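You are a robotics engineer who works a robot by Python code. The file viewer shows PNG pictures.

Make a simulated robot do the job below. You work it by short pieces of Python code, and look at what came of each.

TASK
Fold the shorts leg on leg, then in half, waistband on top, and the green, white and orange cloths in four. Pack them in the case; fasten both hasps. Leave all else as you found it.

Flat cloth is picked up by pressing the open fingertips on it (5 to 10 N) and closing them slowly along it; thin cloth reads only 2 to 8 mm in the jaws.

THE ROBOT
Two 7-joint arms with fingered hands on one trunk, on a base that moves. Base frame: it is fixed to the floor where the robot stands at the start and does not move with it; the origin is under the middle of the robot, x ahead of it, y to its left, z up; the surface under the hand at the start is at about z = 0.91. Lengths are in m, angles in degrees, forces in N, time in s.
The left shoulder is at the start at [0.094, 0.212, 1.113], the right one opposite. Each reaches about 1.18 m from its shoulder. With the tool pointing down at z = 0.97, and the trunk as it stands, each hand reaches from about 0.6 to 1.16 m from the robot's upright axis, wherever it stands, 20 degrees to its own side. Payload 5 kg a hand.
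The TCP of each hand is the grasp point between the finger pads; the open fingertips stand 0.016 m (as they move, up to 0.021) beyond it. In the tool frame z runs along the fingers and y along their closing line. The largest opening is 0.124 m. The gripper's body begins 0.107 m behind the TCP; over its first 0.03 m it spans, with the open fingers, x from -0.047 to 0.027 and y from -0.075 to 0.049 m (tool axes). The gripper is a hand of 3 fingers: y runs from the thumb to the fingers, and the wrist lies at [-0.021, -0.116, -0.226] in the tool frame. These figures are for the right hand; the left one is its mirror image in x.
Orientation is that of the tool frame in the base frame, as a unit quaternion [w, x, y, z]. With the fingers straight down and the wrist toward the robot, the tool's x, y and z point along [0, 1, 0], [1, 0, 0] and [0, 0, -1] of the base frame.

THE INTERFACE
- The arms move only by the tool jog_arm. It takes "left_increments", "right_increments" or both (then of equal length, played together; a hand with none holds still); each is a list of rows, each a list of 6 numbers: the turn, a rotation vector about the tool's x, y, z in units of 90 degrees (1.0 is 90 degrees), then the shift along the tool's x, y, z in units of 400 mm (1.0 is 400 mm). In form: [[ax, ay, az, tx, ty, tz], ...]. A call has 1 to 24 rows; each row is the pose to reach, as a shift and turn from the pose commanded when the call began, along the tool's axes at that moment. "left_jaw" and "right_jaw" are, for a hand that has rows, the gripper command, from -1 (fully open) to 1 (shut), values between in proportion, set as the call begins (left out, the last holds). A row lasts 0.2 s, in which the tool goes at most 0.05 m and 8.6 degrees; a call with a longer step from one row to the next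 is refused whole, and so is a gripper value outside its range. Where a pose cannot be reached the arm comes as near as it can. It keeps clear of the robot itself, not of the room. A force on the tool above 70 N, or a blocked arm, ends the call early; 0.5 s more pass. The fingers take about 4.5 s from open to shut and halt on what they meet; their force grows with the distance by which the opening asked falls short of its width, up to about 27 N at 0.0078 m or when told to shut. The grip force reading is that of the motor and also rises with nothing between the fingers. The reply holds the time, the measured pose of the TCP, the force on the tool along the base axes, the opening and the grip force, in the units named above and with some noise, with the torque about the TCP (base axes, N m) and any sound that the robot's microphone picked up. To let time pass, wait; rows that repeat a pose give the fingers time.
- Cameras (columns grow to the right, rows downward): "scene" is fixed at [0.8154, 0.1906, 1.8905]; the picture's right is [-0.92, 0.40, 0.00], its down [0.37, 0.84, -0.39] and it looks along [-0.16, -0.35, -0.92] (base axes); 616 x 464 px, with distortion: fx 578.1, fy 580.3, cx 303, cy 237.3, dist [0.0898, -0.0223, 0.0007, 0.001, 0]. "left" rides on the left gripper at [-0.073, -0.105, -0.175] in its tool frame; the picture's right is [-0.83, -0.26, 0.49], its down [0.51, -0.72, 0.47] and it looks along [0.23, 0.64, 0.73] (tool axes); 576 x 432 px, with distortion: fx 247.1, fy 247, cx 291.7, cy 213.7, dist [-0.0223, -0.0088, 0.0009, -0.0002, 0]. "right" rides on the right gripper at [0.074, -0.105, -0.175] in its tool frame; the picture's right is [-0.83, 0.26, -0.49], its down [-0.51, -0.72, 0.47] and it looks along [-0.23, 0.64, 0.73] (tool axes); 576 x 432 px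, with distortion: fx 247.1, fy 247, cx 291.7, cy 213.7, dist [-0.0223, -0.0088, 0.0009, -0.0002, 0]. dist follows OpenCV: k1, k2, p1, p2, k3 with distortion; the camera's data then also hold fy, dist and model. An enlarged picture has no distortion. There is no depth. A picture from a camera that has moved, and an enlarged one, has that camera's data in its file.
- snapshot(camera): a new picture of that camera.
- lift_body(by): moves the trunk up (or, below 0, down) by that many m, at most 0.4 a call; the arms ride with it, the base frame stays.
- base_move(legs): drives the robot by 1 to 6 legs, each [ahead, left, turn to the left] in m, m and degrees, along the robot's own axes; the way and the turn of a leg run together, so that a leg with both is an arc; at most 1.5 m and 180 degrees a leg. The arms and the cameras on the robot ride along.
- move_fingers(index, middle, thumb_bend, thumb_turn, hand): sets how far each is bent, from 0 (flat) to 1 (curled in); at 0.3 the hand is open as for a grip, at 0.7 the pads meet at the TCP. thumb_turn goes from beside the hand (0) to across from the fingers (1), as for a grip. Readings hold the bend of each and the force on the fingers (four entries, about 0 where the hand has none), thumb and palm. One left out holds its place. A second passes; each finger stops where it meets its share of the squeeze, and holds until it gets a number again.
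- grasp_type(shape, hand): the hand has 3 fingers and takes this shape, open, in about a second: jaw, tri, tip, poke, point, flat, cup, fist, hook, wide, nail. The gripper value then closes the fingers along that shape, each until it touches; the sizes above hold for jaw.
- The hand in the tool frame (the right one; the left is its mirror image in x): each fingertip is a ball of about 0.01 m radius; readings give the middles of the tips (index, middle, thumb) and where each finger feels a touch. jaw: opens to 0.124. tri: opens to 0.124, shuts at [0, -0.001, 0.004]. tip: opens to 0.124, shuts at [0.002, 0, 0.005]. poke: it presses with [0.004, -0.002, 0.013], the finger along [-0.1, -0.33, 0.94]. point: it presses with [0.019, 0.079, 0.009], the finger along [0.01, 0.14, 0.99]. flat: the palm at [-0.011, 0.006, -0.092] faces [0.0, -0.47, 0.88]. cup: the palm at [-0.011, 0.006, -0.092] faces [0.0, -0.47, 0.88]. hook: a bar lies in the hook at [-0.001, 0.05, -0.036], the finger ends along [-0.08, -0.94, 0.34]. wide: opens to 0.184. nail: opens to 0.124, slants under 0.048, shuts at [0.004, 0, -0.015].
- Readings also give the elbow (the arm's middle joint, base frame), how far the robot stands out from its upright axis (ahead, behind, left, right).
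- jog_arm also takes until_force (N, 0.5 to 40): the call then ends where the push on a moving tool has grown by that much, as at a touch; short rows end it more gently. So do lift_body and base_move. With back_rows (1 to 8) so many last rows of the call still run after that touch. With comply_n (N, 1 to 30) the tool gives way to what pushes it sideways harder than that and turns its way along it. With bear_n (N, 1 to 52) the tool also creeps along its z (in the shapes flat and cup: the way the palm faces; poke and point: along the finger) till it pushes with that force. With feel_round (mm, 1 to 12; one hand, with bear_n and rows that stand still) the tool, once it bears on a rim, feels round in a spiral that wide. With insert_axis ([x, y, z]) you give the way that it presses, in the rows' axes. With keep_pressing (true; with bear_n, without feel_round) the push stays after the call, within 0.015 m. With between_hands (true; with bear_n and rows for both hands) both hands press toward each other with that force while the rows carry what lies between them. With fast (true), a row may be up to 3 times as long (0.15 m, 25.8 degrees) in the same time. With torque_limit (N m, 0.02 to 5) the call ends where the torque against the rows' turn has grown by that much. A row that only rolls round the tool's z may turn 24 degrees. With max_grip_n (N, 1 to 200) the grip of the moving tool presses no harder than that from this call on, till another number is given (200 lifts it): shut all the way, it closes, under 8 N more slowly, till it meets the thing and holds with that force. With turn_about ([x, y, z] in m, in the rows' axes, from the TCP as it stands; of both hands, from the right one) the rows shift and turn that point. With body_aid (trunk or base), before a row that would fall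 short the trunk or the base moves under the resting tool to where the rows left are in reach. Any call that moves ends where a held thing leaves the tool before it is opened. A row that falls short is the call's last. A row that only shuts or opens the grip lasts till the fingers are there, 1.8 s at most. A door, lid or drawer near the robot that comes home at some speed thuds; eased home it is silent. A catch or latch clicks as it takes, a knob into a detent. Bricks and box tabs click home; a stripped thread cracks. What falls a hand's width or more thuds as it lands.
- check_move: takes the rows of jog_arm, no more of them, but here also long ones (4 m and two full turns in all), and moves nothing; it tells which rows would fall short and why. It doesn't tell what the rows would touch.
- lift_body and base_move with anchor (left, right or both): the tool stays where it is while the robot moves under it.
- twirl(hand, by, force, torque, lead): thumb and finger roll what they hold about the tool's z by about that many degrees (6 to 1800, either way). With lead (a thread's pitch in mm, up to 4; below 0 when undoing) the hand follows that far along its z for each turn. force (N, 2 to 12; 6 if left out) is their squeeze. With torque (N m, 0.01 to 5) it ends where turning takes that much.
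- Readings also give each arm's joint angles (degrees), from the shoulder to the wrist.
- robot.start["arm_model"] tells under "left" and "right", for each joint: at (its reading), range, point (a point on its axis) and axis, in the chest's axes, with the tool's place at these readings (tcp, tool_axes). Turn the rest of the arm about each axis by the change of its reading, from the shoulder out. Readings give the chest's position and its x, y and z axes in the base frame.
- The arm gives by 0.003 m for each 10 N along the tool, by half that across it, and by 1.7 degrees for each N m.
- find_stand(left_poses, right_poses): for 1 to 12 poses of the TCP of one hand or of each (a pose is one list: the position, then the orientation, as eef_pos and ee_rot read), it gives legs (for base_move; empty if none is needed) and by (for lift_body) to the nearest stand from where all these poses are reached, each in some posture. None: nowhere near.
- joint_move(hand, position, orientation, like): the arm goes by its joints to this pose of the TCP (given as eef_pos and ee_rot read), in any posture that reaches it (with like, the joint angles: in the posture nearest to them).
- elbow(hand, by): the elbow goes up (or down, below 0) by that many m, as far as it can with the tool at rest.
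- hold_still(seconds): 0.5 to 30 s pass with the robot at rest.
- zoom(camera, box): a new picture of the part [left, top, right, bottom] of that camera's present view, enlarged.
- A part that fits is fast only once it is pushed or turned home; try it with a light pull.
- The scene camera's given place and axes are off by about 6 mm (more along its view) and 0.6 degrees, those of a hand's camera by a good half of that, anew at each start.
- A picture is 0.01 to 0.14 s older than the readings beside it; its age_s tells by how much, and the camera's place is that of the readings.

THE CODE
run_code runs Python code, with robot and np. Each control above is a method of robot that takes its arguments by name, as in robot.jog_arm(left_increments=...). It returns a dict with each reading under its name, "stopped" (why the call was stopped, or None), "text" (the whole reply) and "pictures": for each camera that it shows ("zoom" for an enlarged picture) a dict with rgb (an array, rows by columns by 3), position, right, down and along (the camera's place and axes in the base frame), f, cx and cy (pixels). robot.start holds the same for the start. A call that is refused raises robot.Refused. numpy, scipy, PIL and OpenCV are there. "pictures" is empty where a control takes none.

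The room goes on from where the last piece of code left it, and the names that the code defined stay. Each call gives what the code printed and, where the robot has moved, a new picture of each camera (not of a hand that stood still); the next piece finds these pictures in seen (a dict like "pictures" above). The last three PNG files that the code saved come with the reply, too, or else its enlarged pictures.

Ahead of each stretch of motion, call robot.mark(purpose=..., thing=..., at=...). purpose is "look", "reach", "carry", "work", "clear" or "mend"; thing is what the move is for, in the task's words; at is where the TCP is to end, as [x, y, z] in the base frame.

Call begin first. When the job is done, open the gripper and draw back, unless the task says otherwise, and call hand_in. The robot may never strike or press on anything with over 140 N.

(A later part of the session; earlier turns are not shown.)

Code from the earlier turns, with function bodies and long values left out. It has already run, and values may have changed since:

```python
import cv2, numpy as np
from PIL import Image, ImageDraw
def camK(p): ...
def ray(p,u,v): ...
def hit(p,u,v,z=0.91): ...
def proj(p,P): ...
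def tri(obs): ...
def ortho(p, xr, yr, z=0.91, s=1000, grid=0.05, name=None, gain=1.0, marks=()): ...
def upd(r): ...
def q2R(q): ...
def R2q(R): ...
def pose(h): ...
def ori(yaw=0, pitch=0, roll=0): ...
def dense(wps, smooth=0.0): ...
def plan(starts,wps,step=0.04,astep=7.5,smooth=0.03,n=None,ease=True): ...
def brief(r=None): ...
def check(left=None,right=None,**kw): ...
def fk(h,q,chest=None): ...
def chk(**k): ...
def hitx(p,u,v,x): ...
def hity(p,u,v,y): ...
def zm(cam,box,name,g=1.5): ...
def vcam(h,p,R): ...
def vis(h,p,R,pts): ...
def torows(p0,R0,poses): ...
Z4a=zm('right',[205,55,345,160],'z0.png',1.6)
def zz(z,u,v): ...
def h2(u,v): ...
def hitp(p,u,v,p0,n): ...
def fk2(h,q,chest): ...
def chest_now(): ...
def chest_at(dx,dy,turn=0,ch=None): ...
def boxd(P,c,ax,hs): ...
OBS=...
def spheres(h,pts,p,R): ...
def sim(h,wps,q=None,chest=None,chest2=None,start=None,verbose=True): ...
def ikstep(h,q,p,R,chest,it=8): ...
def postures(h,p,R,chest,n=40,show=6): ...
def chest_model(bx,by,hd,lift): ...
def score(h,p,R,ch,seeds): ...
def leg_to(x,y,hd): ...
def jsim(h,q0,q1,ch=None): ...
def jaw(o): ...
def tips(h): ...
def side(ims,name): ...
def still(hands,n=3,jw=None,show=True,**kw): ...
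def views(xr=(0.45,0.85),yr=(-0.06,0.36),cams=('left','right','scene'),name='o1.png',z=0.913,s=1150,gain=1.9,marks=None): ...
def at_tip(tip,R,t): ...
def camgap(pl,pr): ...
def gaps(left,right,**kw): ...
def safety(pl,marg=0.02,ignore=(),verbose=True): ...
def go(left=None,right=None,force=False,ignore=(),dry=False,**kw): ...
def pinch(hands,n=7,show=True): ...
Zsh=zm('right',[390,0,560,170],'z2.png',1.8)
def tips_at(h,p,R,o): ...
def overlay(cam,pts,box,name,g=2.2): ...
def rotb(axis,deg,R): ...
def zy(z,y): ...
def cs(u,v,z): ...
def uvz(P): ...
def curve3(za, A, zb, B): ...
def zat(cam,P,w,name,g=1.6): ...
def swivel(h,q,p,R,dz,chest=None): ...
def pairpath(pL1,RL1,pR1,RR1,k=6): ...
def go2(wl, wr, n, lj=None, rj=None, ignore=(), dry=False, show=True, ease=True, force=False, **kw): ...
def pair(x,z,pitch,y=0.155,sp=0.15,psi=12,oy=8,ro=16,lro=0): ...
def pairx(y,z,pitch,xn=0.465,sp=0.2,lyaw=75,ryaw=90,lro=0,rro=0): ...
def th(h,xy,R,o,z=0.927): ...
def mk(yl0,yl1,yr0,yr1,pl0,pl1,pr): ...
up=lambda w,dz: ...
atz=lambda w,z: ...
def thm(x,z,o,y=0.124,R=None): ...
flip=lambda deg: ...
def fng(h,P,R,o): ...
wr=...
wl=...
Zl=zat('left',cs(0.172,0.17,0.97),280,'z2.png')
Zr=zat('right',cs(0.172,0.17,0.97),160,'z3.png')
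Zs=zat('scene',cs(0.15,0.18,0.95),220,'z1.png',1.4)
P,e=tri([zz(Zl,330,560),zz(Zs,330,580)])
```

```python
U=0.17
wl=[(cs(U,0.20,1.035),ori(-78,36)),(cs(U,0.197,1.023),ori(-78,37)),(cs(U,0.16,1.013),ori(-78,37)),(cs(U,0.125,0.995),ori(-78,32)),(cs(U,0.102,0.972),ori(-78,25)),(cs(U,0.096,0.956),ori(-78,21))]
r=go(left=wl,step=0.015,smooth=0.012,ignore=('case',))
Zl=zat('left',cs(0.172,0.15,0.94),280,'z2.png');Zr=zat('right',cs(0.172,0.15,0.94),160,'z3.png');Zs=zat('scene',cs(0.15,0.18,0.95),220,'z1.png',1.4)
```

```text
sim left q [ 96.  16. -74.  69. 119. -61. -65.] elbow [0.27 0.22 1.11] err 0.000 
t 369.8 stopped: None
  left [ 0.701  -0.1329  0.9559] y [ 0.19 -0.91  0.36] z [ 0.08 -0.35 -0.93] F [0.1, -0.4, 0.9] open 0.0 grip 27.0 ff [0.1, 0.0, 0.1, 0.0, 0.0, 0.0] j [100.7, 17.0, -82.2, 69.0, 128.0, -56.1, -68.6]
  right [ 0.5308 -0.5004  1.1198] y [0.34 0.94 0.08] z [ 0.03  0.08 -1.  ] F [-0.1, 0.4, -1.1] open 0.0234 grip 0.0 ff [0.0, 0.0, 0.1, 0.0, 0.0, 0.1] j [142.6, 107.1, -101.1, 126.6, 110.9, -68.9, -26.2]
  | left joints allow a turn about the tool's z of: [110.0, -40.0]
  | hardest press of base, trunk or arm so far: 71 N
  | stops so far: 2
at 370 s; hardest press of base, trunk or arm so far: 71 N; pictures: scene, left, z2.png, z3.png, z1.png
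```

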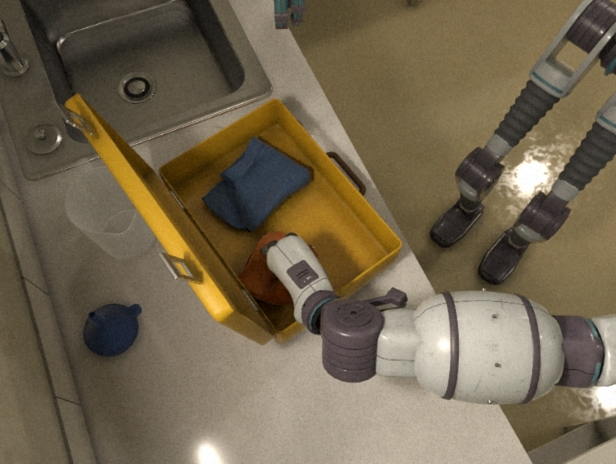

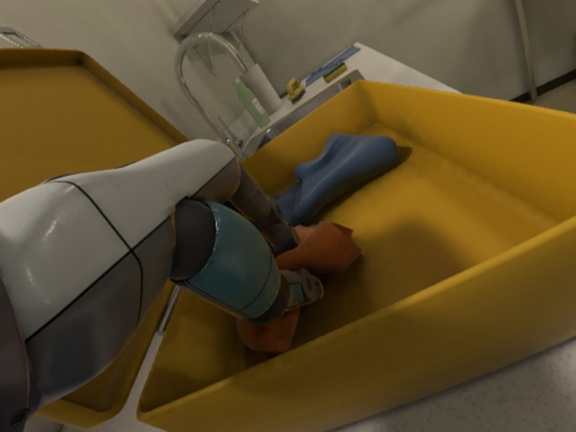

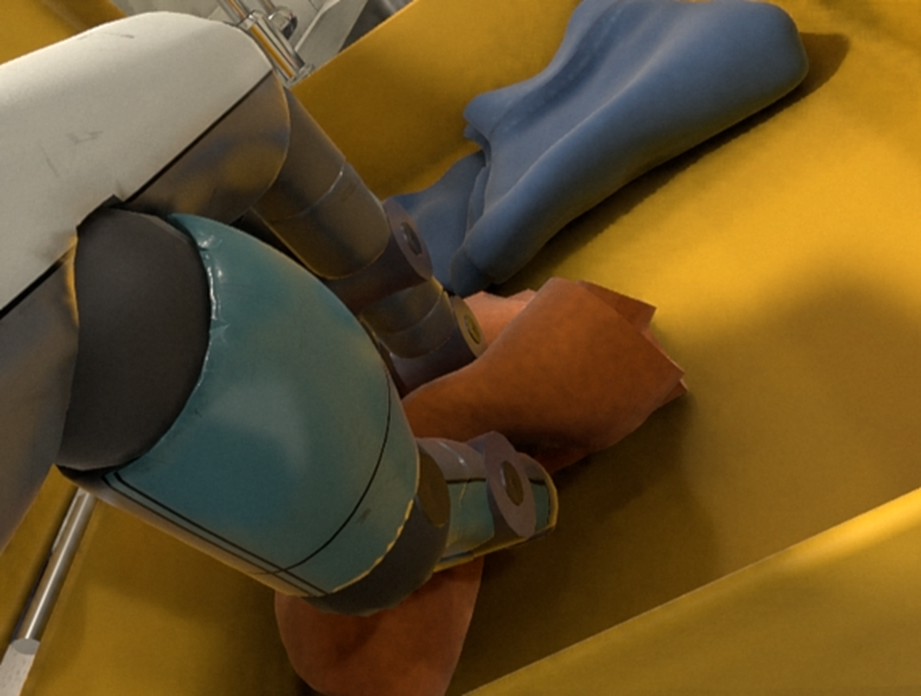

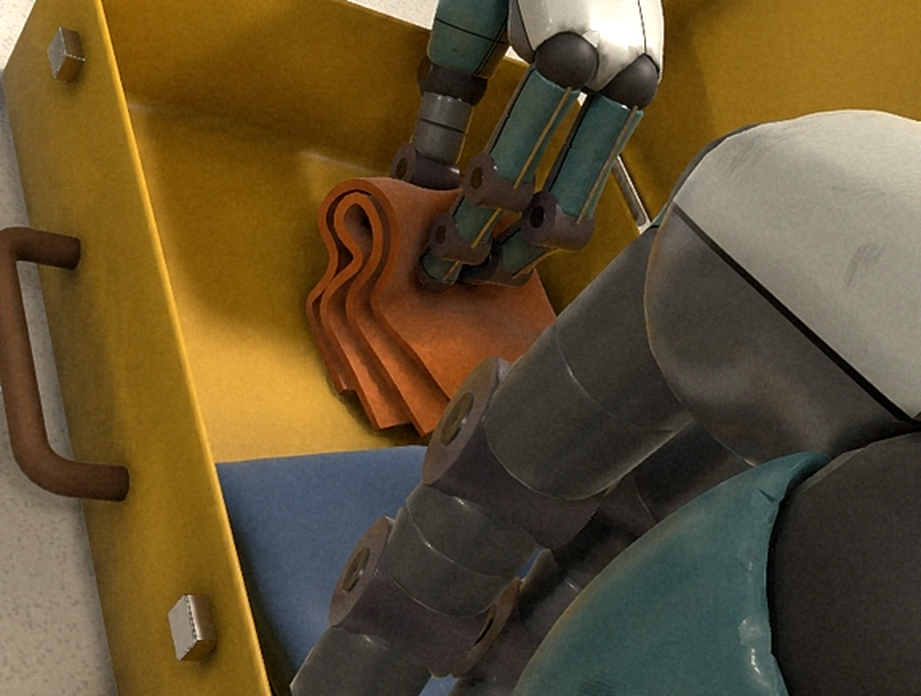

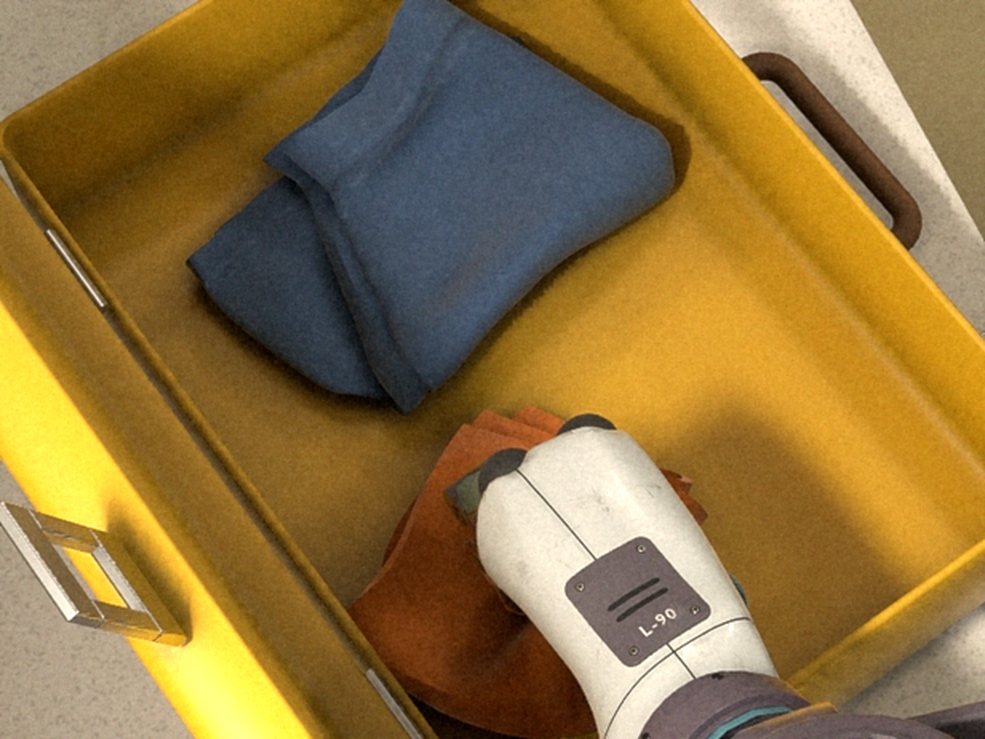

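```python
Rr_=ori(-80,20)
r=go(left=[(cs(0.16,0.093,0.952),Rr_)],n=3,ignore=('case',),show=False)
robot.mark(purpose='clear',thing='orange cloth',at=[0.62,0.10,1.15])
r=still(['left'],3,jaw(0.04),show=False)
r=go(left=[(cs(0.16,0.083,0.975),Rr_),(cs(0.158,0.06,1.02),ori(-78,22)),(cs(0.13,-0.03,1.10),ori(-55,22)),((0.62,0.10,1.16),ori(-25,25))],step=0.03,ignore=('case',),show=False)
Zr=zat('right',cs(0.172,0.15,0.94),160,'z3.png');Zs=zat('scene',cs(0.15,0.16,0.95),200,'z1.png',1.5)
```

```text
sim left q [100.  17. -81.  70. 126. -59. -68.] elbow [0.27 0.23 1.14] err 0.000 
 sim left q [120.  52. -90. 107.  84. -32.  12.] elbow [0.05 0.4  1.29] err 0.000
at 376 s; hardest press of base, trunk or arm so far: 71 N; pictures: scene, left, z3.png, z1.png
```

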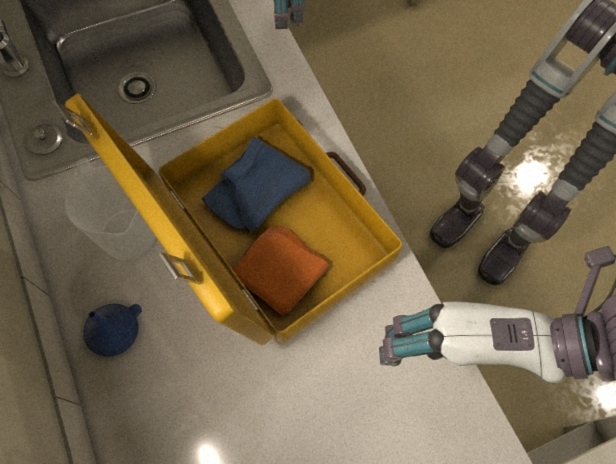

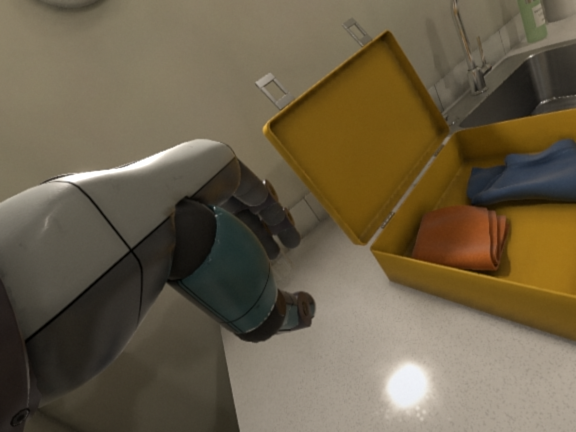

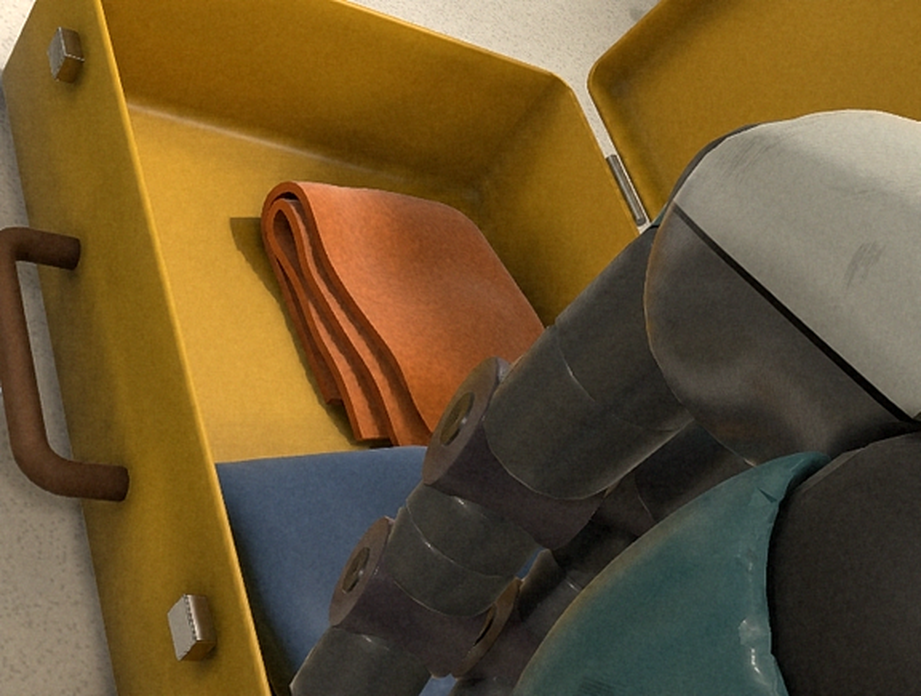

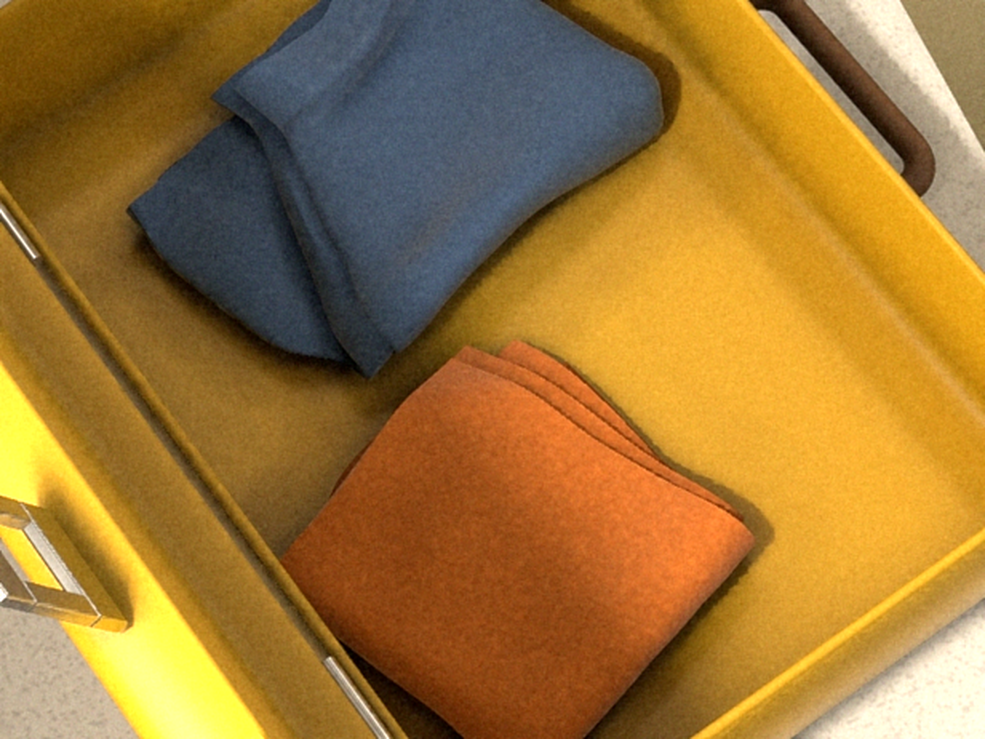

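```python
Zl=zm('left',[400,185,530,285],'z1.png',1.8);Zs=zm('scene',[225,215,345,325],'z2.png',1.7)
Image.fromarray(np.clip(Zsh['rgb']*1.6,0,255).astype(np.uint8)).resize((921,691),Image.LANCZOS).save('z3.png')
for u,v in ((462,347),(517,341),(753,541),(283,562)):pass
```

```text
at 376 s; hardest press of base, trunk or arm so far: 71 N; pictures: z1.png, z2.png, z3.png
```

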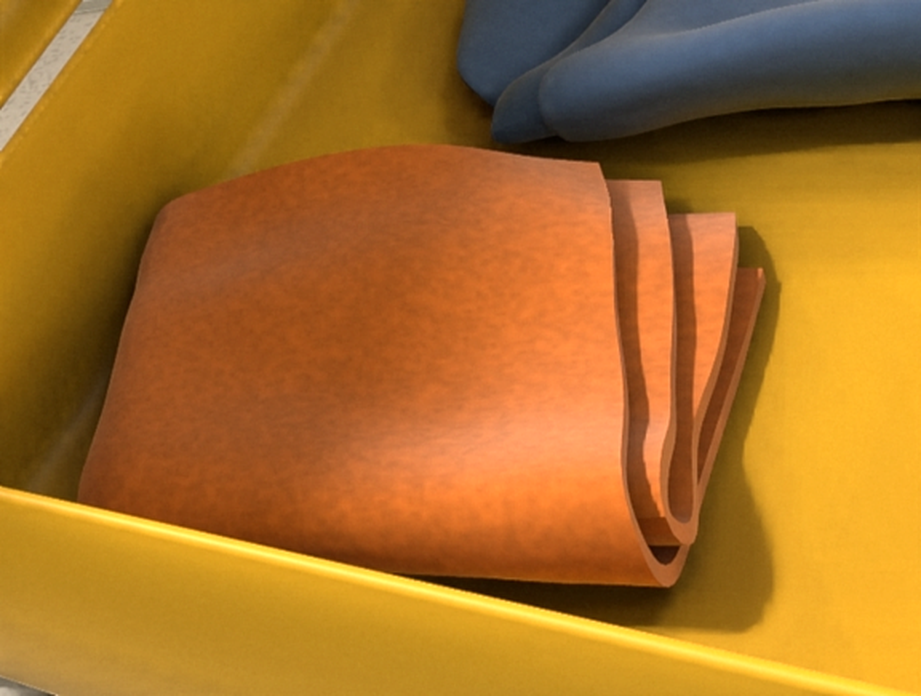

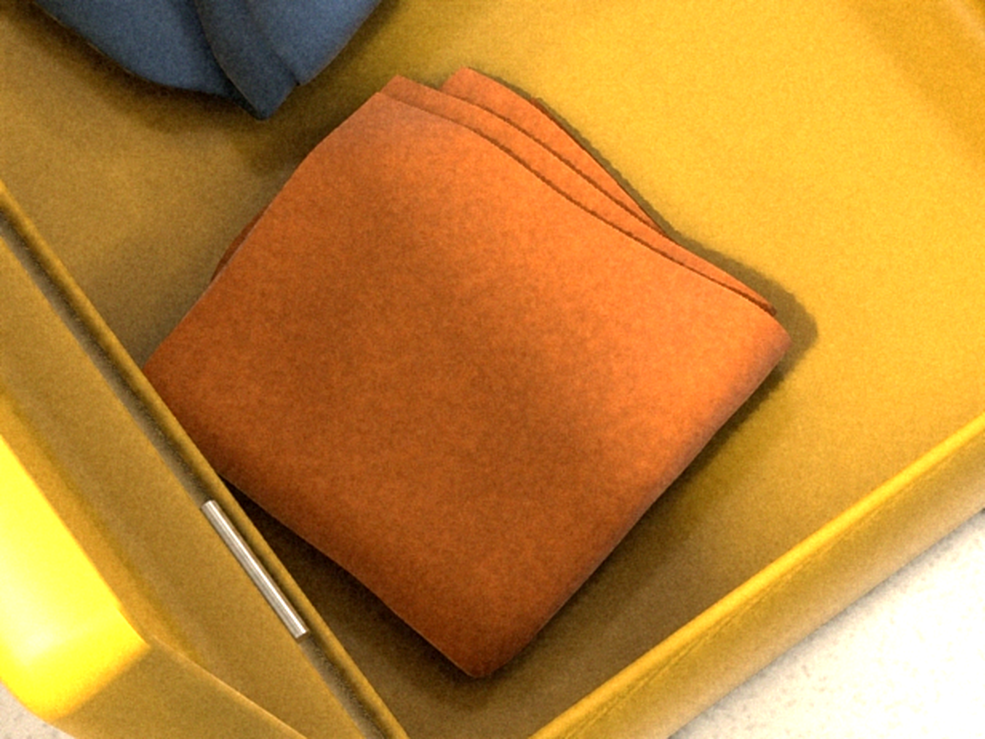

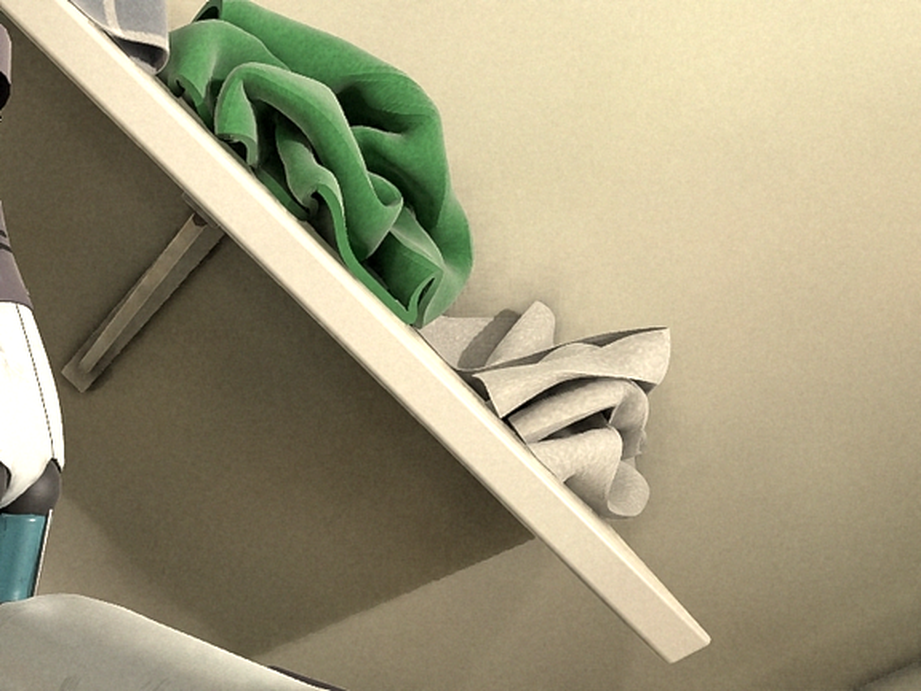

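```python
pts=np.array([[0.58,0.62,1.22],[0.73,0.66,1.21],[0.50,0.55,1.19],[0.80,0.62,1.19]])
for p,R in (((0.66,0.44,1.32),ori(60,20)),((0.62,0.46,1.32),ori(70,20)),((0.62,0.42,1.28),ori(50,10)),((0.60,0.48,1.34),ori(75,15))):
    print(p,np.round(proj(vcam('left',np.array(p),R),pts)).tolist())
    sim('left',[((0.63,0.25,1.28),ori(15,22)),(p,R)])
for p,R in (((0.64,0.08,1.20),ori(60,25)),((0.66,0.12,1.25),ori(65,25))):
    print(p,np.round(proj(vcam('right',np.array(p),R),pts)).tolist())
    sim('right',[(p,R)])
```

```text
(0.66, 0.44, 1.32) [[236.0, 297.0], [291.0, 229.0], [223.0, 379.0], [333.0, 215.0]]
    left [0.63 0.25 1.28] q [138.  51. -98. 103.  62. -55.  54.] elbow [0.03 0.39 1.38] err 0.000
    left [0.66 0.44 1.32] q [137.  40. -97.  76.  51. -82.  71.] elbow [0.12 0.35 1.4 ] err 0.000
   clear {'shelf': (0.08, 'elbow')}
(0.62, 0.46, 1.32) [[270.0, 269.0], [330.0, 206.0], [253.0, 345.0], [376.0, 195.0]]
    left [0.63 0.25 1.28] q [138.  51. -98. 103.  62. -55.  54.] elbow [0.03 0.39 1.38] err 0.000
    left [0.62 0.46 1.32] q [137.  42. -97.  78.  48. -90.  77.] elbow [0.11 0.36 1.4 ] err 0.000
   clear {'shelf': (0.08, 'elbow')}
(0.62, 0.42, 1.28) [[211.0, 266.0], [256.0, 193.0], [213.0, 343.0], [295.0, 174.0]]
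    left [0.63 0.25 1.28] q [138.  51. -98. 103.  62. -55.  54.] elbow [0.03 0.39 1.38] err 0.000
    left [0.62 0.42 1.28] q [137.  46. -97.  82.  62. -78.  63.] elbow [0.08 0.37 1.39] err 0.000
   clear {'shelf': (0.08, 'elbow')}
(0.6, 0.48, 1.34) [[291.0, 261.0], [353.0, 196.0], [276.0, 335.0], [403.0, 186.0]]
    left [0.63 0.25 1.28] q [138.  51. -98. 103.  62. -55.  54.] elbow [0.03 0.39 1.38] err 0.000
    left [0.6  0.48 1.34] q [139.  41. -97.  73.  53. -94.  75.] elbow [0.11 0.35 1.41] err 0.000
   clear {'shelf': (0.08, 'elbow')}
(0.64, 0.08, 1.2) [[179.0, 57.0], [234.0, 92.0], [131.0, 56.0], [257.0, 116.0]]
    right [0.64 0.08 1.2 ] q [124.  41. -89. 108.  56. -44.  49.] elbow [ 0.54 -0.55  1.32] err 0.000
   clear {}
(0.66, 0.12, 1.25) [[183.0, 89.0], [239.0, 120.0], [133.0, 91.0], [260.0, 144.0]]
    right [0.66 0.12 1.25] q [127.  36. -88.  99.  70. -41.  35.] elbow [ 0.54 -0.51  1.34] err 0.000
   clear {}
at 376 s; hardest press of base, trunk or arm so far: 71 N; pictures: none, as the robot has not moved
```

```python
wl=[((0.58,0.22,1.24),ori(5,25)),((0.52,0.36,1.31),ori(45,25)),((0.50,0.40,1.33),ori(58,22))]
wr=[((0.58,-0.22,1.20),ori(70,10)),((0.68,0.10,1.29),ori(72,14)),((0.72,0.24,1.33),ori(76,14))]
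print(np.round(proj(vcam('right',np.array(wr[-1][0]),wr[-1][1]),np.r_[pts,[wl[-1][0]]])).tolist())
print(np.round(proj(vcam('left',np.array(wl[-1][0]),wl[-1][1]),pts)).tolist())
robot.mark(purpose='reach',thing='green cloth',at=[0.50,0.40,1.33])
r=go2(wl,wr,22,rj=jaw(0.04))
Zr=zat('right',(0.64,0.63,1.22),190,'z1.png',1.5);Zl=zat('left',(0.64,0.63,1.22),240,'z2.png',1.5)
```

```text
[[191.0, 113.0], [257.0, 142.0], [131.0, 121.0], [278.0, 170.0], [96.0, 66.0]]
[[294.0, 232.0], [332.0, 183.0], [292.0, 288.0], [368.0, 170.0]]
 sim left q [137.  58. -89. 106.  48. -93.  74.] elbow [-0.01  0.41  1.37] err 0.000 
 sim right q [130.  11. -81.  54. 102. -57.  -8.] elbow [ 0.52 -0.31  1.39] err 0.000 
 spacing 0.272..0.598 rows needed 20.8
t 381.4 stopped: None
  left [0.4997 0.4002 1.3299] y [0.49 0.79 0.38] z [ 0.19  0.32 -0.93] F [-0.3, 0.1, 0.5] open 0.0405 grip 0.0 ff [0.0, 0.0, 0.0, 0.0, 0.1, 0.0] j [146.5, 57.3, -101.0, 105.8, 51.9, -89.4, 77.3]
  right [0.7207 0.2408 1.3309] y [0.24 0.94 0.24] z [ 0.06  0.24 -0.97] F [0.0, 0.5, -1.1] open 0.0402 grip 0.0 ff [0.1, 0.0, 0.0, 0.1, 0.0, 0.1] j [133.9, 11.5, -90.3, 54.7, 110.0, -52.4, -8.7]
  | left joints allow a turn about the tool's z of: [230.0, -110.0]
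  | right joints allow a turn about the tool's z of: [110.0, -30.0]
  | hardest press of base, trunk or arm so far: 71 N
  | stops so far: 2
at 381 s; hardest press of base, trunk or arm so far: 71 N; pictures: scene, right, left, z1.png, z2.png
```

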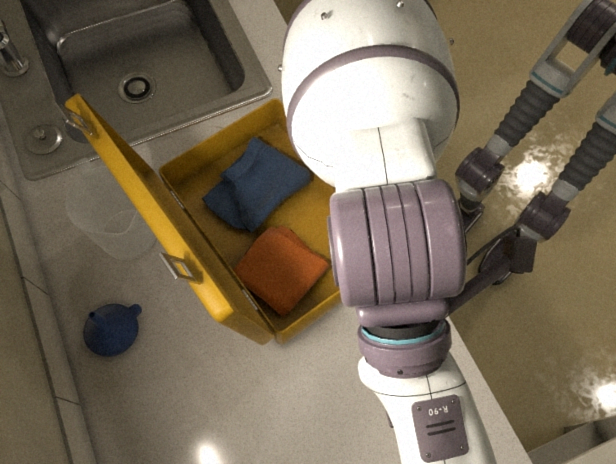

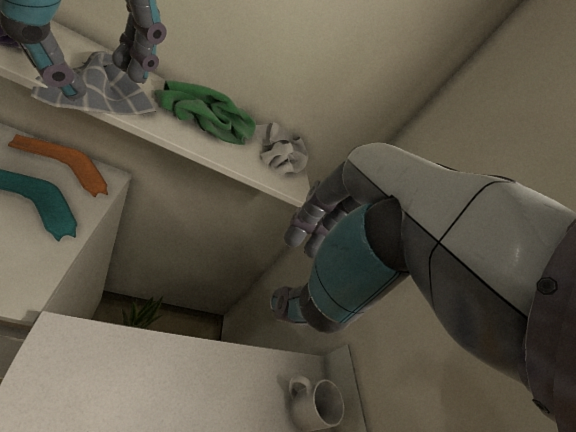

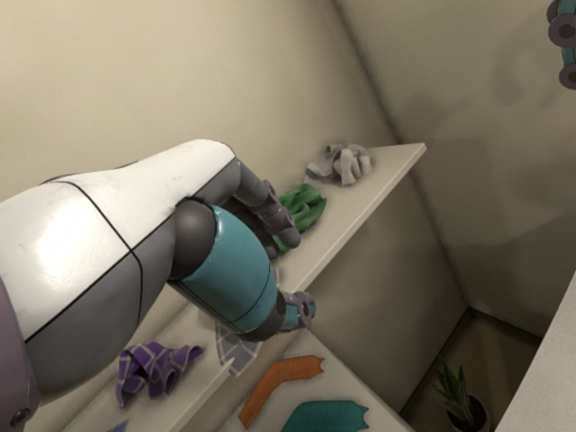

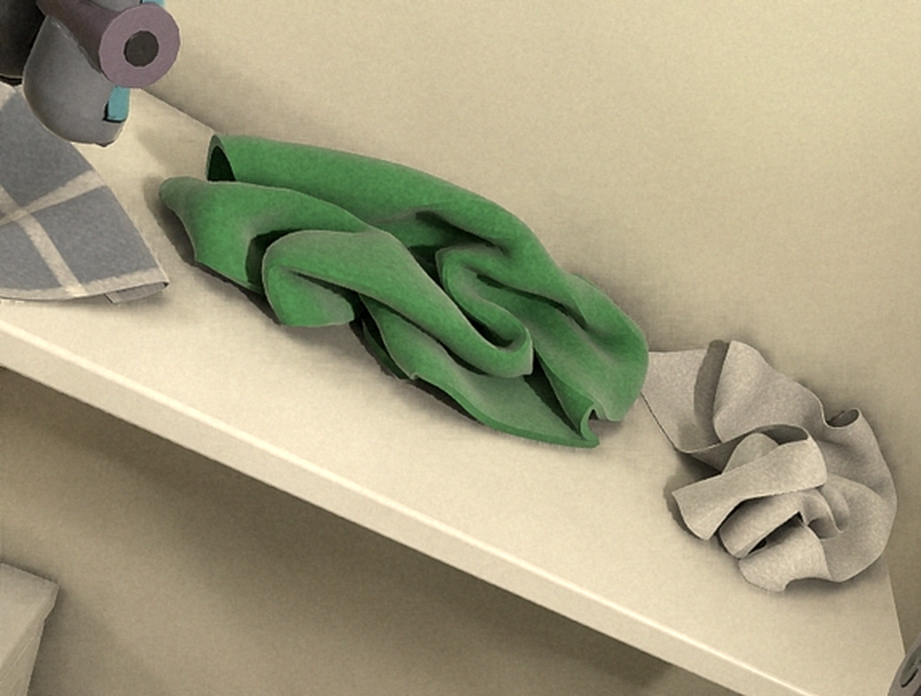

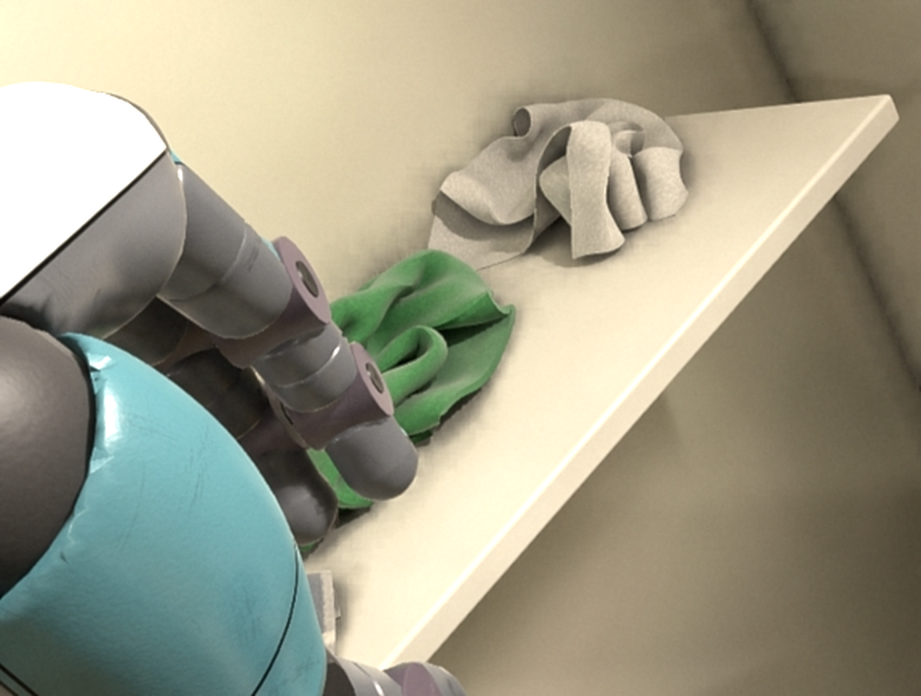

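```python
print('shelf corner',hit(*zz(Zl,890,96),1.18).round(3))
print('green right',tri([zz(Zr,597,445),zz(Zl,514,308)]),'green mid',tri([zz(Zr,412,378),zz(Zl,428,440)]))
print('white',tri([zz(Zr,708,540),zz(Zl,622,245)]),tri([zz(Zr,672,492),zz(Zl,573,257)]),tri([zz(Zr,845,415),zz(Zl,522,120)]))
Zr1=zm('right',[150,70,266,157],'z1.png',1.9);Zr2=zm('right',[245,112,325,182],'z2.png',1.4)
Image.fromarray(np.clip(Z4a['rgb']*1.6,0,255).astype(np.uint8)).resize((921,691),Image.LANCZOS).save('z3.png')
```

```text
shelf corner [0.898 0.55  1.18 ]
green right (array([0.7179, 0.7089, 1.1691]), [0.0009540674325350813, 0.0009540674325349442]) green mid (array([0.6195, 0.7149, 1.1486]), [0.0040655292452488265, 0.004065529245249182])
white (array([0.7883, 0.6742, 1.1646]), [0.0021305076055739146, 0.0021305076055739038]) (array([0.7604, 0.6855, 1.1766]), [0.0007059938973757045, 0.0007059938973755664]) (array([0.8615, 0.8095, 1.2168]), [6.929352767528426e-05, 6.929352767564221e-05])
at 381 s; hardest press of base, trunk or arm so far: 71 N; pictures: z1.png, z2.png, z3.png
```

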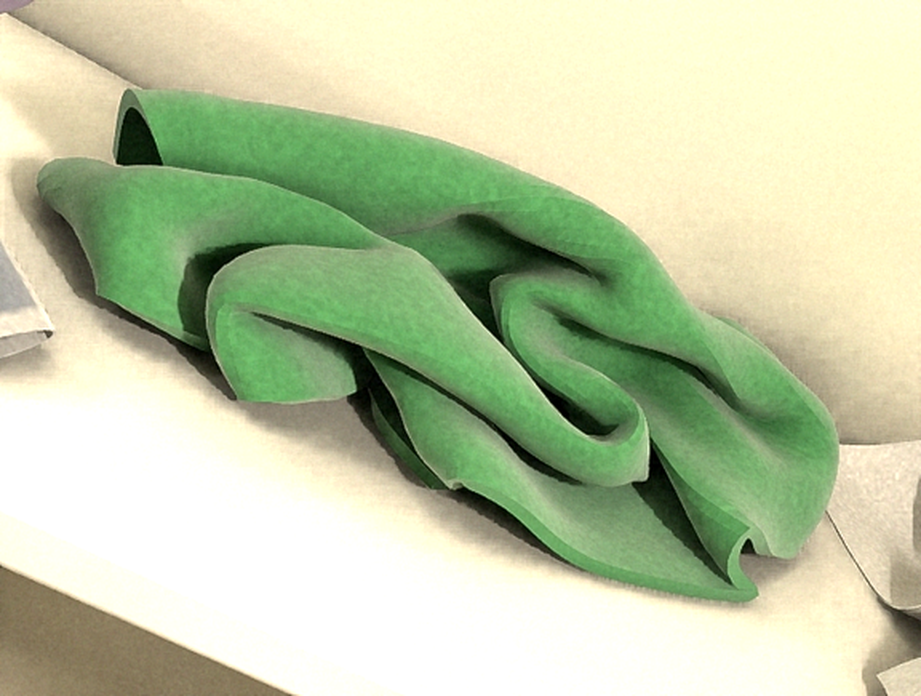

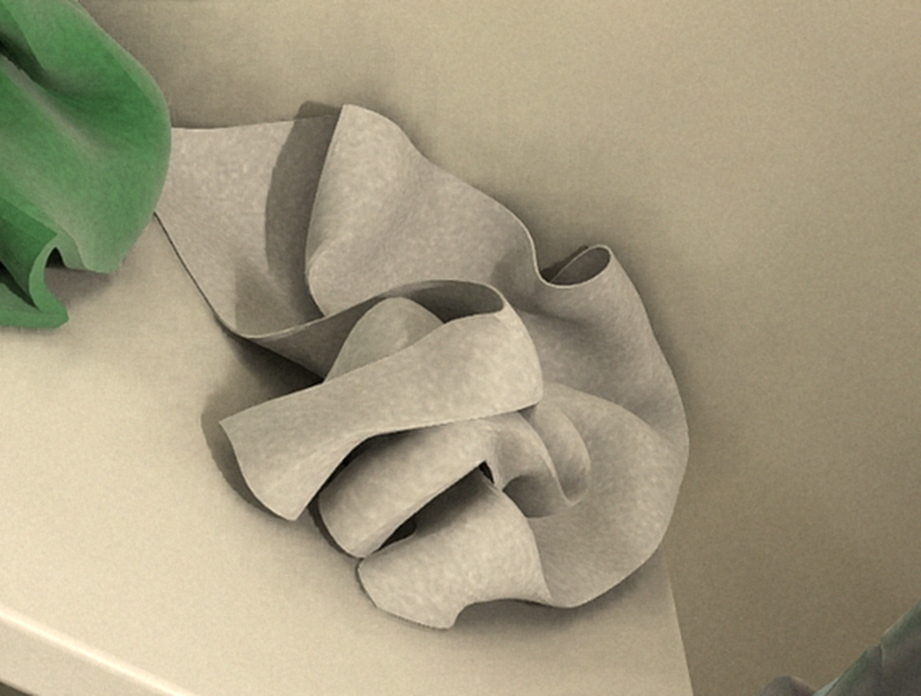

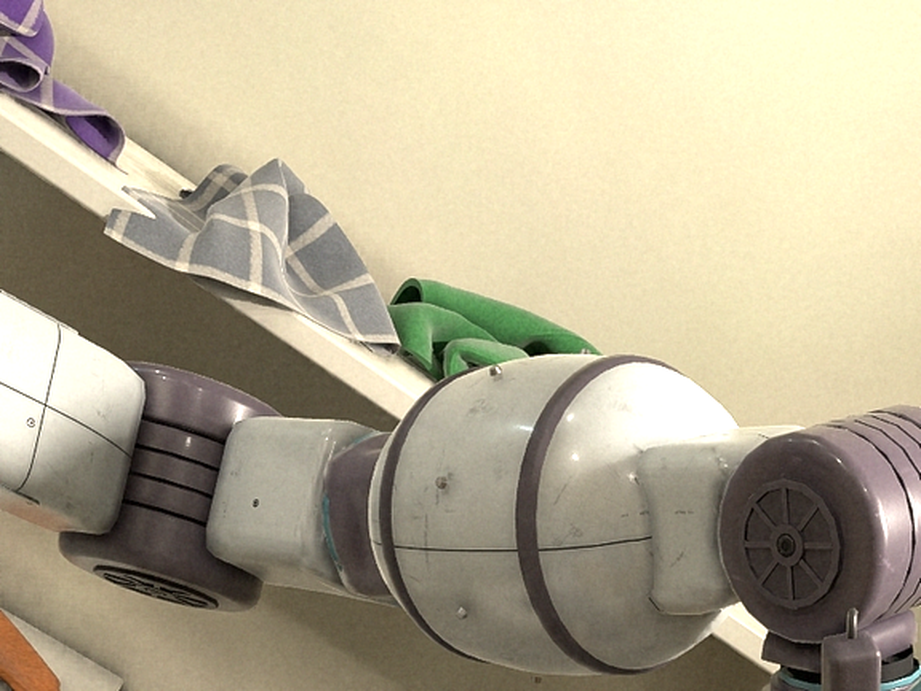

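```python
k=921/Zsh['rgb'].shape[1]
sh=lambda u,v:(Zsh,(u+.5)/k-.5,(v+.5)/k-.5)
print('corner top',tri([zz(Zl,890,96),sh(710,640)]));print('corner bottom',tri([zz(Zl,898,118),sh(672,662)]))
print('G1',tri([zz(Zr1,755,598),zz(Zl,514,308),sh(412,323)]))
for u,v in ((0,320),(400,508),(780,692)):print(hit(*zz(Zr,u,v),1.162).round(3))
for nm,(u,v),z in (('G1',(755,598),1.164),('pleat end',(745,535),1.185),('pleat base',(728,578),1.168),('p2',(795,555),1.168),('notch',(455,487),1.175),('left',(100,295),1.164),('far left',(42,180),1.18),('c',(240,400),1.164),('grey',(50,335),1.164)):print(nm,hit(*zz(Zr1,u,v),z).round(3))
```

```text
corner top (array([0.8958, 0.5472, 1.1825]), [0.001098920118549798, 0.001098920118549845])
corner bottom (array([0.897 , 0.5482, 1.1675]), [0.0013790860237014775, 0.0013790860237012572])
G1 (array([0.7111, 0.6866, 1.1823]), [0.00332201923855988, 0.004337726323339646, 0.00237346297789222])
[0.477 0.591 1.162]
[0.635 0.585 1.162]
[0.832 0.574 1.162]
G1 [0.721 0.72  1.164]
pleat end [0.707 0.716 1.185]
pleat base [0.709 0.717 1.168]
p2 [0.732 0.756 1.168]
notch [0.621 0.675 1.175]
left [0.516 0.704 1.164]
far left [0.492 0.72  1.18 ]
c [0.56  0.685 1.164]
grey [0.513 0.67  1.164]
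at 381 s; hardest press of base, trunk or arm so far: 71 N; pictures: none, as the robot has not moved
```

```python
I3=np.eye(3)
OBS['shelf']=(np.array([0.02,0.67,1.2]),I3,np.array([0.495,0.14,0.05]))
OBS['board']=(np.array([0.7,0.675,1.174]),I3,np.array([0.2,0.13,0.009]))
for nm,(u,v),z in (('G1',(755,598),1.184),('pleat end',(745,535),1.205),('pleat base',(728,578),1.188),('pleat in',(655,445),1.205),('flat',(680,550),1.188),('p2',(795,555),1.188)):print(nm,hit(*zz(Zr1,u,v),z).round(3))
Rg=ori(55,33);pre=np.array([0.665,0.645,1.262])
sim('left',[((0.60,0.56,1.30),ori(56,28)),(pre,Rg),((0.70,0.69,1.205),Rg)])
robot.mark(purpose='reach',thing='green cloth',at=[0.70,0.69,1.205])
r=go(left=[((0.60,0.56,1.30),ori(56,28)),(pre,Rg)],lj=jaw(0.034))
Zl=zat('left',(0.70,0.69,1.20),150,'z2.png',1.7);Zr=zat('right',(0.69,0.68,1.22),90,'z1.png',1.7)
```

```text
G1 [0.714 0.681 1.184]
pleat end [0.701 0.675 1.205]
pleat base [0.703 0.677 1.188]
pleat in [0.669 0.701 1.205]
flat [0.686 0.68  1.188]
p2 [0.724 0.714 1.188]
    left [0.6  0.56 1.3 ] q [135.  53. -98.  81.  43. -68.  67.] elbow [0.03 0.4  1.36] err 0.000
    left [0.665 0.645 1.262] q [128.  46. -97.  62.  37. -53.  65.] elbow [0.09 0.38 1.33] err 0.000
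    left [0.7   0.69  1.205] q [122.  39. -95.  46.  38. -44.  62.] elbow [0.15 0.36 1.3 ] err 0.000
   clear {'shelf': (0.007, 'fore1'), 'lwall': (0.099, 'fing'), 'board': (0.031, 'thumb')}
 sim left q [129.  46. -98.  62.  38. -53.  66.] elbow [0.09 0.38 1.34] err 0.000 
t 384.4 stopped: None
  left [0.6643 0.643  1.2633] y [0.48 0.69 0.54] z [ 0.31  0.45 -0.84] F [-0.5, 0.1, 0.6] open 0.0339 grip 0.0 ff [0.0, 0.0, 0.0, 0.0, 0.1, 0.1] j [132.2, 45.5, -104.3, 62.3, 40.5, -51.5, 68.1]
  right [0.7204 0.2411 1.3314] y [0.24 0.94 0.25] z [ 0.06  0.24 -0.97] F [0.2, 0.7, -0.4] open 0.0402 grip 0.1 ff [0.1, 0.0, 0.0, 0.1, 0.1, 0.0] j [134.1, 11.5, -90.3, 54.5, 110.1, -52.5, -8.8]
  | left joints allow a turn about the tool's z of: [40.0, -70.0]
  | hardest press of base, trunk or arm so far: 71 N
  | stops so far: 2
at 384 s; hardest press of base, trunk or arm so far: 71 N; pictures: scene, left, z2.png, z1.png
```

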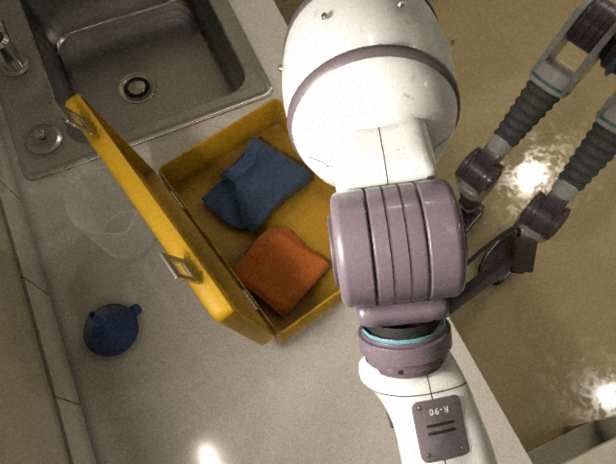

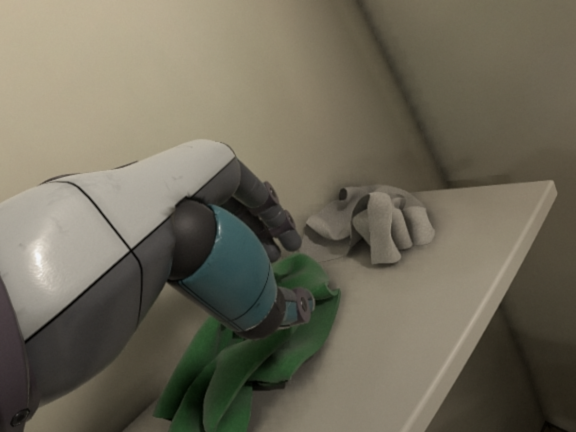

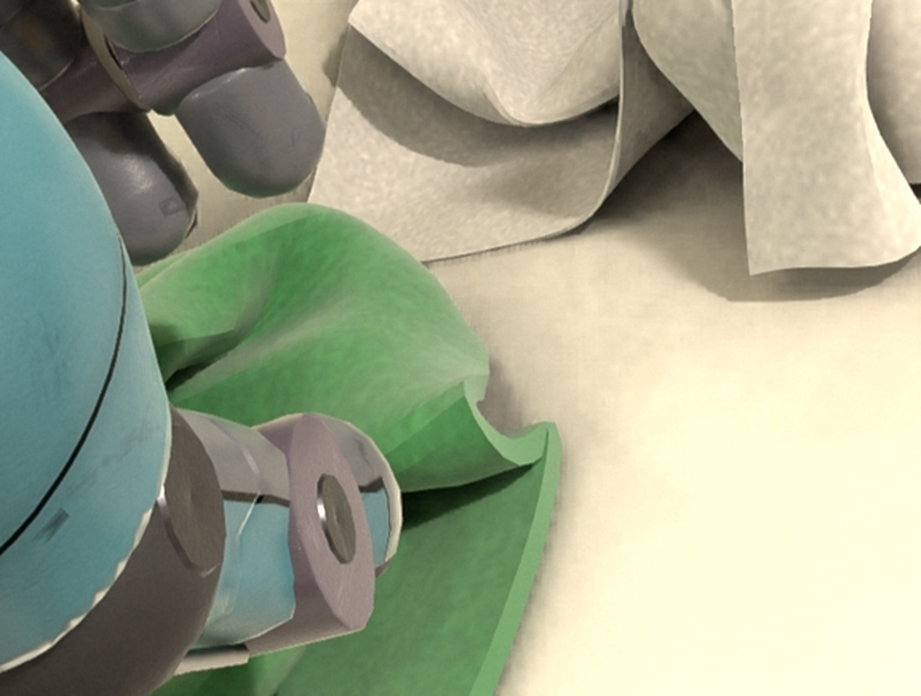

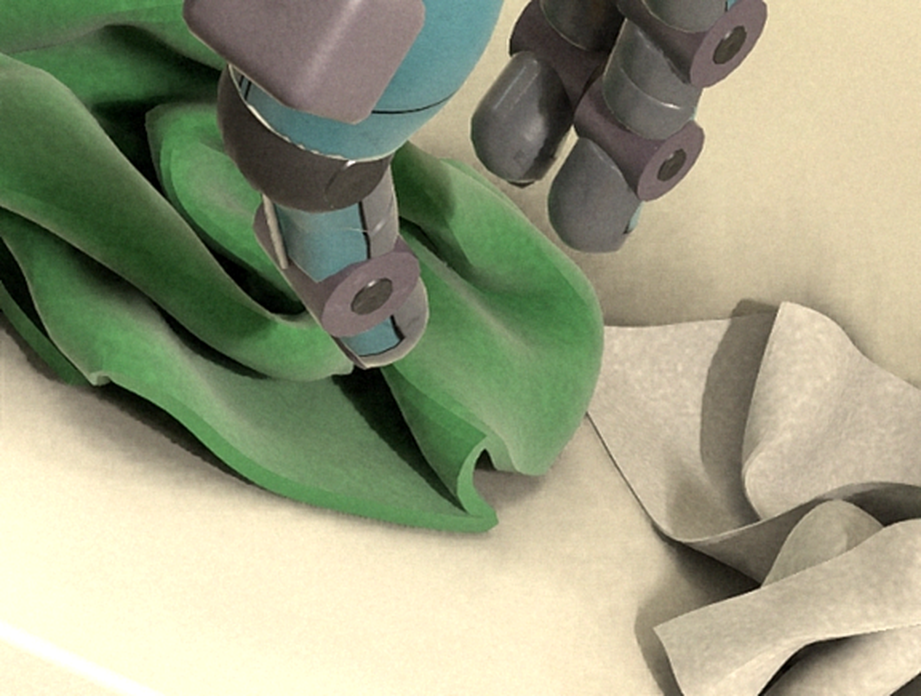

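```python
print('apex',tri([zz(Zl,555,425),zz(Zr,496,523)]));print('ridge',tri([zz(Zl,470,385),zz(Zr,482,436)]));print('p2',tri([zz(Zl,487,355),zz(Zr,545,472)]))
print('apex on shelf',hit(*zz(Zl,555,425),1.186).round(3),hit(*zz(Zr,496,523),1.186).round(3))
print('flap foot',hit(*zz(Zl,400,490),1.192).round(3),hit(*zz(Zl,525,465),1.19).round(3),hit(*zz(Zr,385,375),1.192).round(3),hit(*zz(Zr,460,505),1.19).round(3))
print('edge',hit(*zz(Zl,490,690),1.187).round(3),hit(*zz(Zr,290,490),1.187).round(3))
print('white corner',tri([zz(Zl,750,273),zz(Zr,655,630)]))
for t in tips('left'):print(t.round(3),np.ravel(proj(Zr,t))*1.6,np.ravel(proj(Zl,t))*1.6)
```

```text
apex (array([0.7109, 0.6904, 1.1771]), [0.0056911877397847555, 0.005691187739784806])
ridge (array([0.6993, 0.6875, 1.1983]), [0.004006860131520033, 0.004006860131519895])
p2 (array([0.7214, 0.7271, 1.1762]), [0.007106138929236703, 0.0071061389292370455])
apex on shelf [0.701 0.673 1.186] [0.713 0.681 1.186]
flap foot [0.673 0.686 1.192] [0.689 0.667 1.19 ] [0.679 0.712 1.192] [0.703 0.673 1.19 ]
edge [0.655 0.641 1.187] [0.665 0.648 1.187]
white corner (array([0.7562, 0.6764, 1.1775]), [0.004876084935992272, 0.004876084935992493])
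[0.685 0.659 1.273] [546.6814 187.9844] [266.3106 124.5236]
[0.666 0.672 1.274] [470.0546 111.0049] [139.0233 190.228 ]
[0.652 0.626 1.245] [327.9177 281.9688] [311.9728 471.4096]
at 384 s; hardest press of base, trunk or arm so far: 71 N; pictures: none, as the robot has not moved
```

```python
Rg=ori(42,15);o=0.034
wg=th('left',(0.663,0.671),Rg,o,1.197)
print(np.round(tips_at('left',*wg,o),3))
r=go(left=[(wg[0]+[-0.002,-0.002,0.022],Rg)],step=0.02,astep=4,ignore=('board','shelf'),show=False)
Zl=zat('left',(0.69,0.69,1.20),150,'z2.png',1.7)
r=go(left=[(wg[0]+[0,0,-0.006],Rg)],n=6,ease=False,ignore=('board','shelf'),until_force=3)
print(np.round(tips('left'),3))
Zl=zat('left',(0.69,0.69,1.20),150,'z3.png',1.7);Zr=zat('right',(0.70,0.69,1.21),80,'z1.png',1.7)
```

```text
[[0.707 0.7   1.21 ]
 [0.692 0.717 1.21 ]
 [0.663 0.671 1.197]]
 sim left q [126.  31. -90.  21.  80. -49.  10.] elbow [0.2  0.31 1.34] err 0.000 
 sim left q [124.  32. -90.  23.  79. -47.  12.] elbow [0.2  0.32 1.32] err 0.000 
t 388.4 stopped: stopped in row 6 (left hand): the force on the tool changed by as much as was asked; the commanded pose now lies on the row's line, as far along as the tool got
  left [0.6812 0.6867 1.2092] y [0.72 0.65 0.26] z [ 0.19  0.17 -0.97] F [-0.2, 0.3, 1.8] open 0.0339 grip 0.2 ff [0.1, 0.0, 0.0, 0.1, 0.0, 0.0] j [124.9, 31.6, -91.0, 22.1, 80.6, -47.7, 11.2]
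  right [0.7208 0.2411 1.3313] y [0.24 0.94 0.24] z [ 0.06  0.24 -0.97] F [-0.1, 0.5, -0.6] open 0.0402 grip 0.2 ff [0.0, 0.0, 0.0, 0.1, 0.1, 0.0] j [134.1, 11.5, -90.3, 54.5, 110.1, -52.5, -8.8]
  | left joints allow a turn about the tool's z of: [0.0, -30.0]
  | hardest press of base, trunk or arm so far: 71 N
  | stops so far: 2
  | stopped in row 6 (left hand): the force on the tool changed by as much as was asked; the commanded pose now lies on the row's line, as far along as the tool got
[[0.706 0.698 1.21 ]
 [0.691 0.716 1.211]
 [0.662 0.67  1.199]]
at 388 s; hardest press of base, trunk or arm so far: 71 N; pictures: scene, left, z2.png, z3.png, z1.png
```

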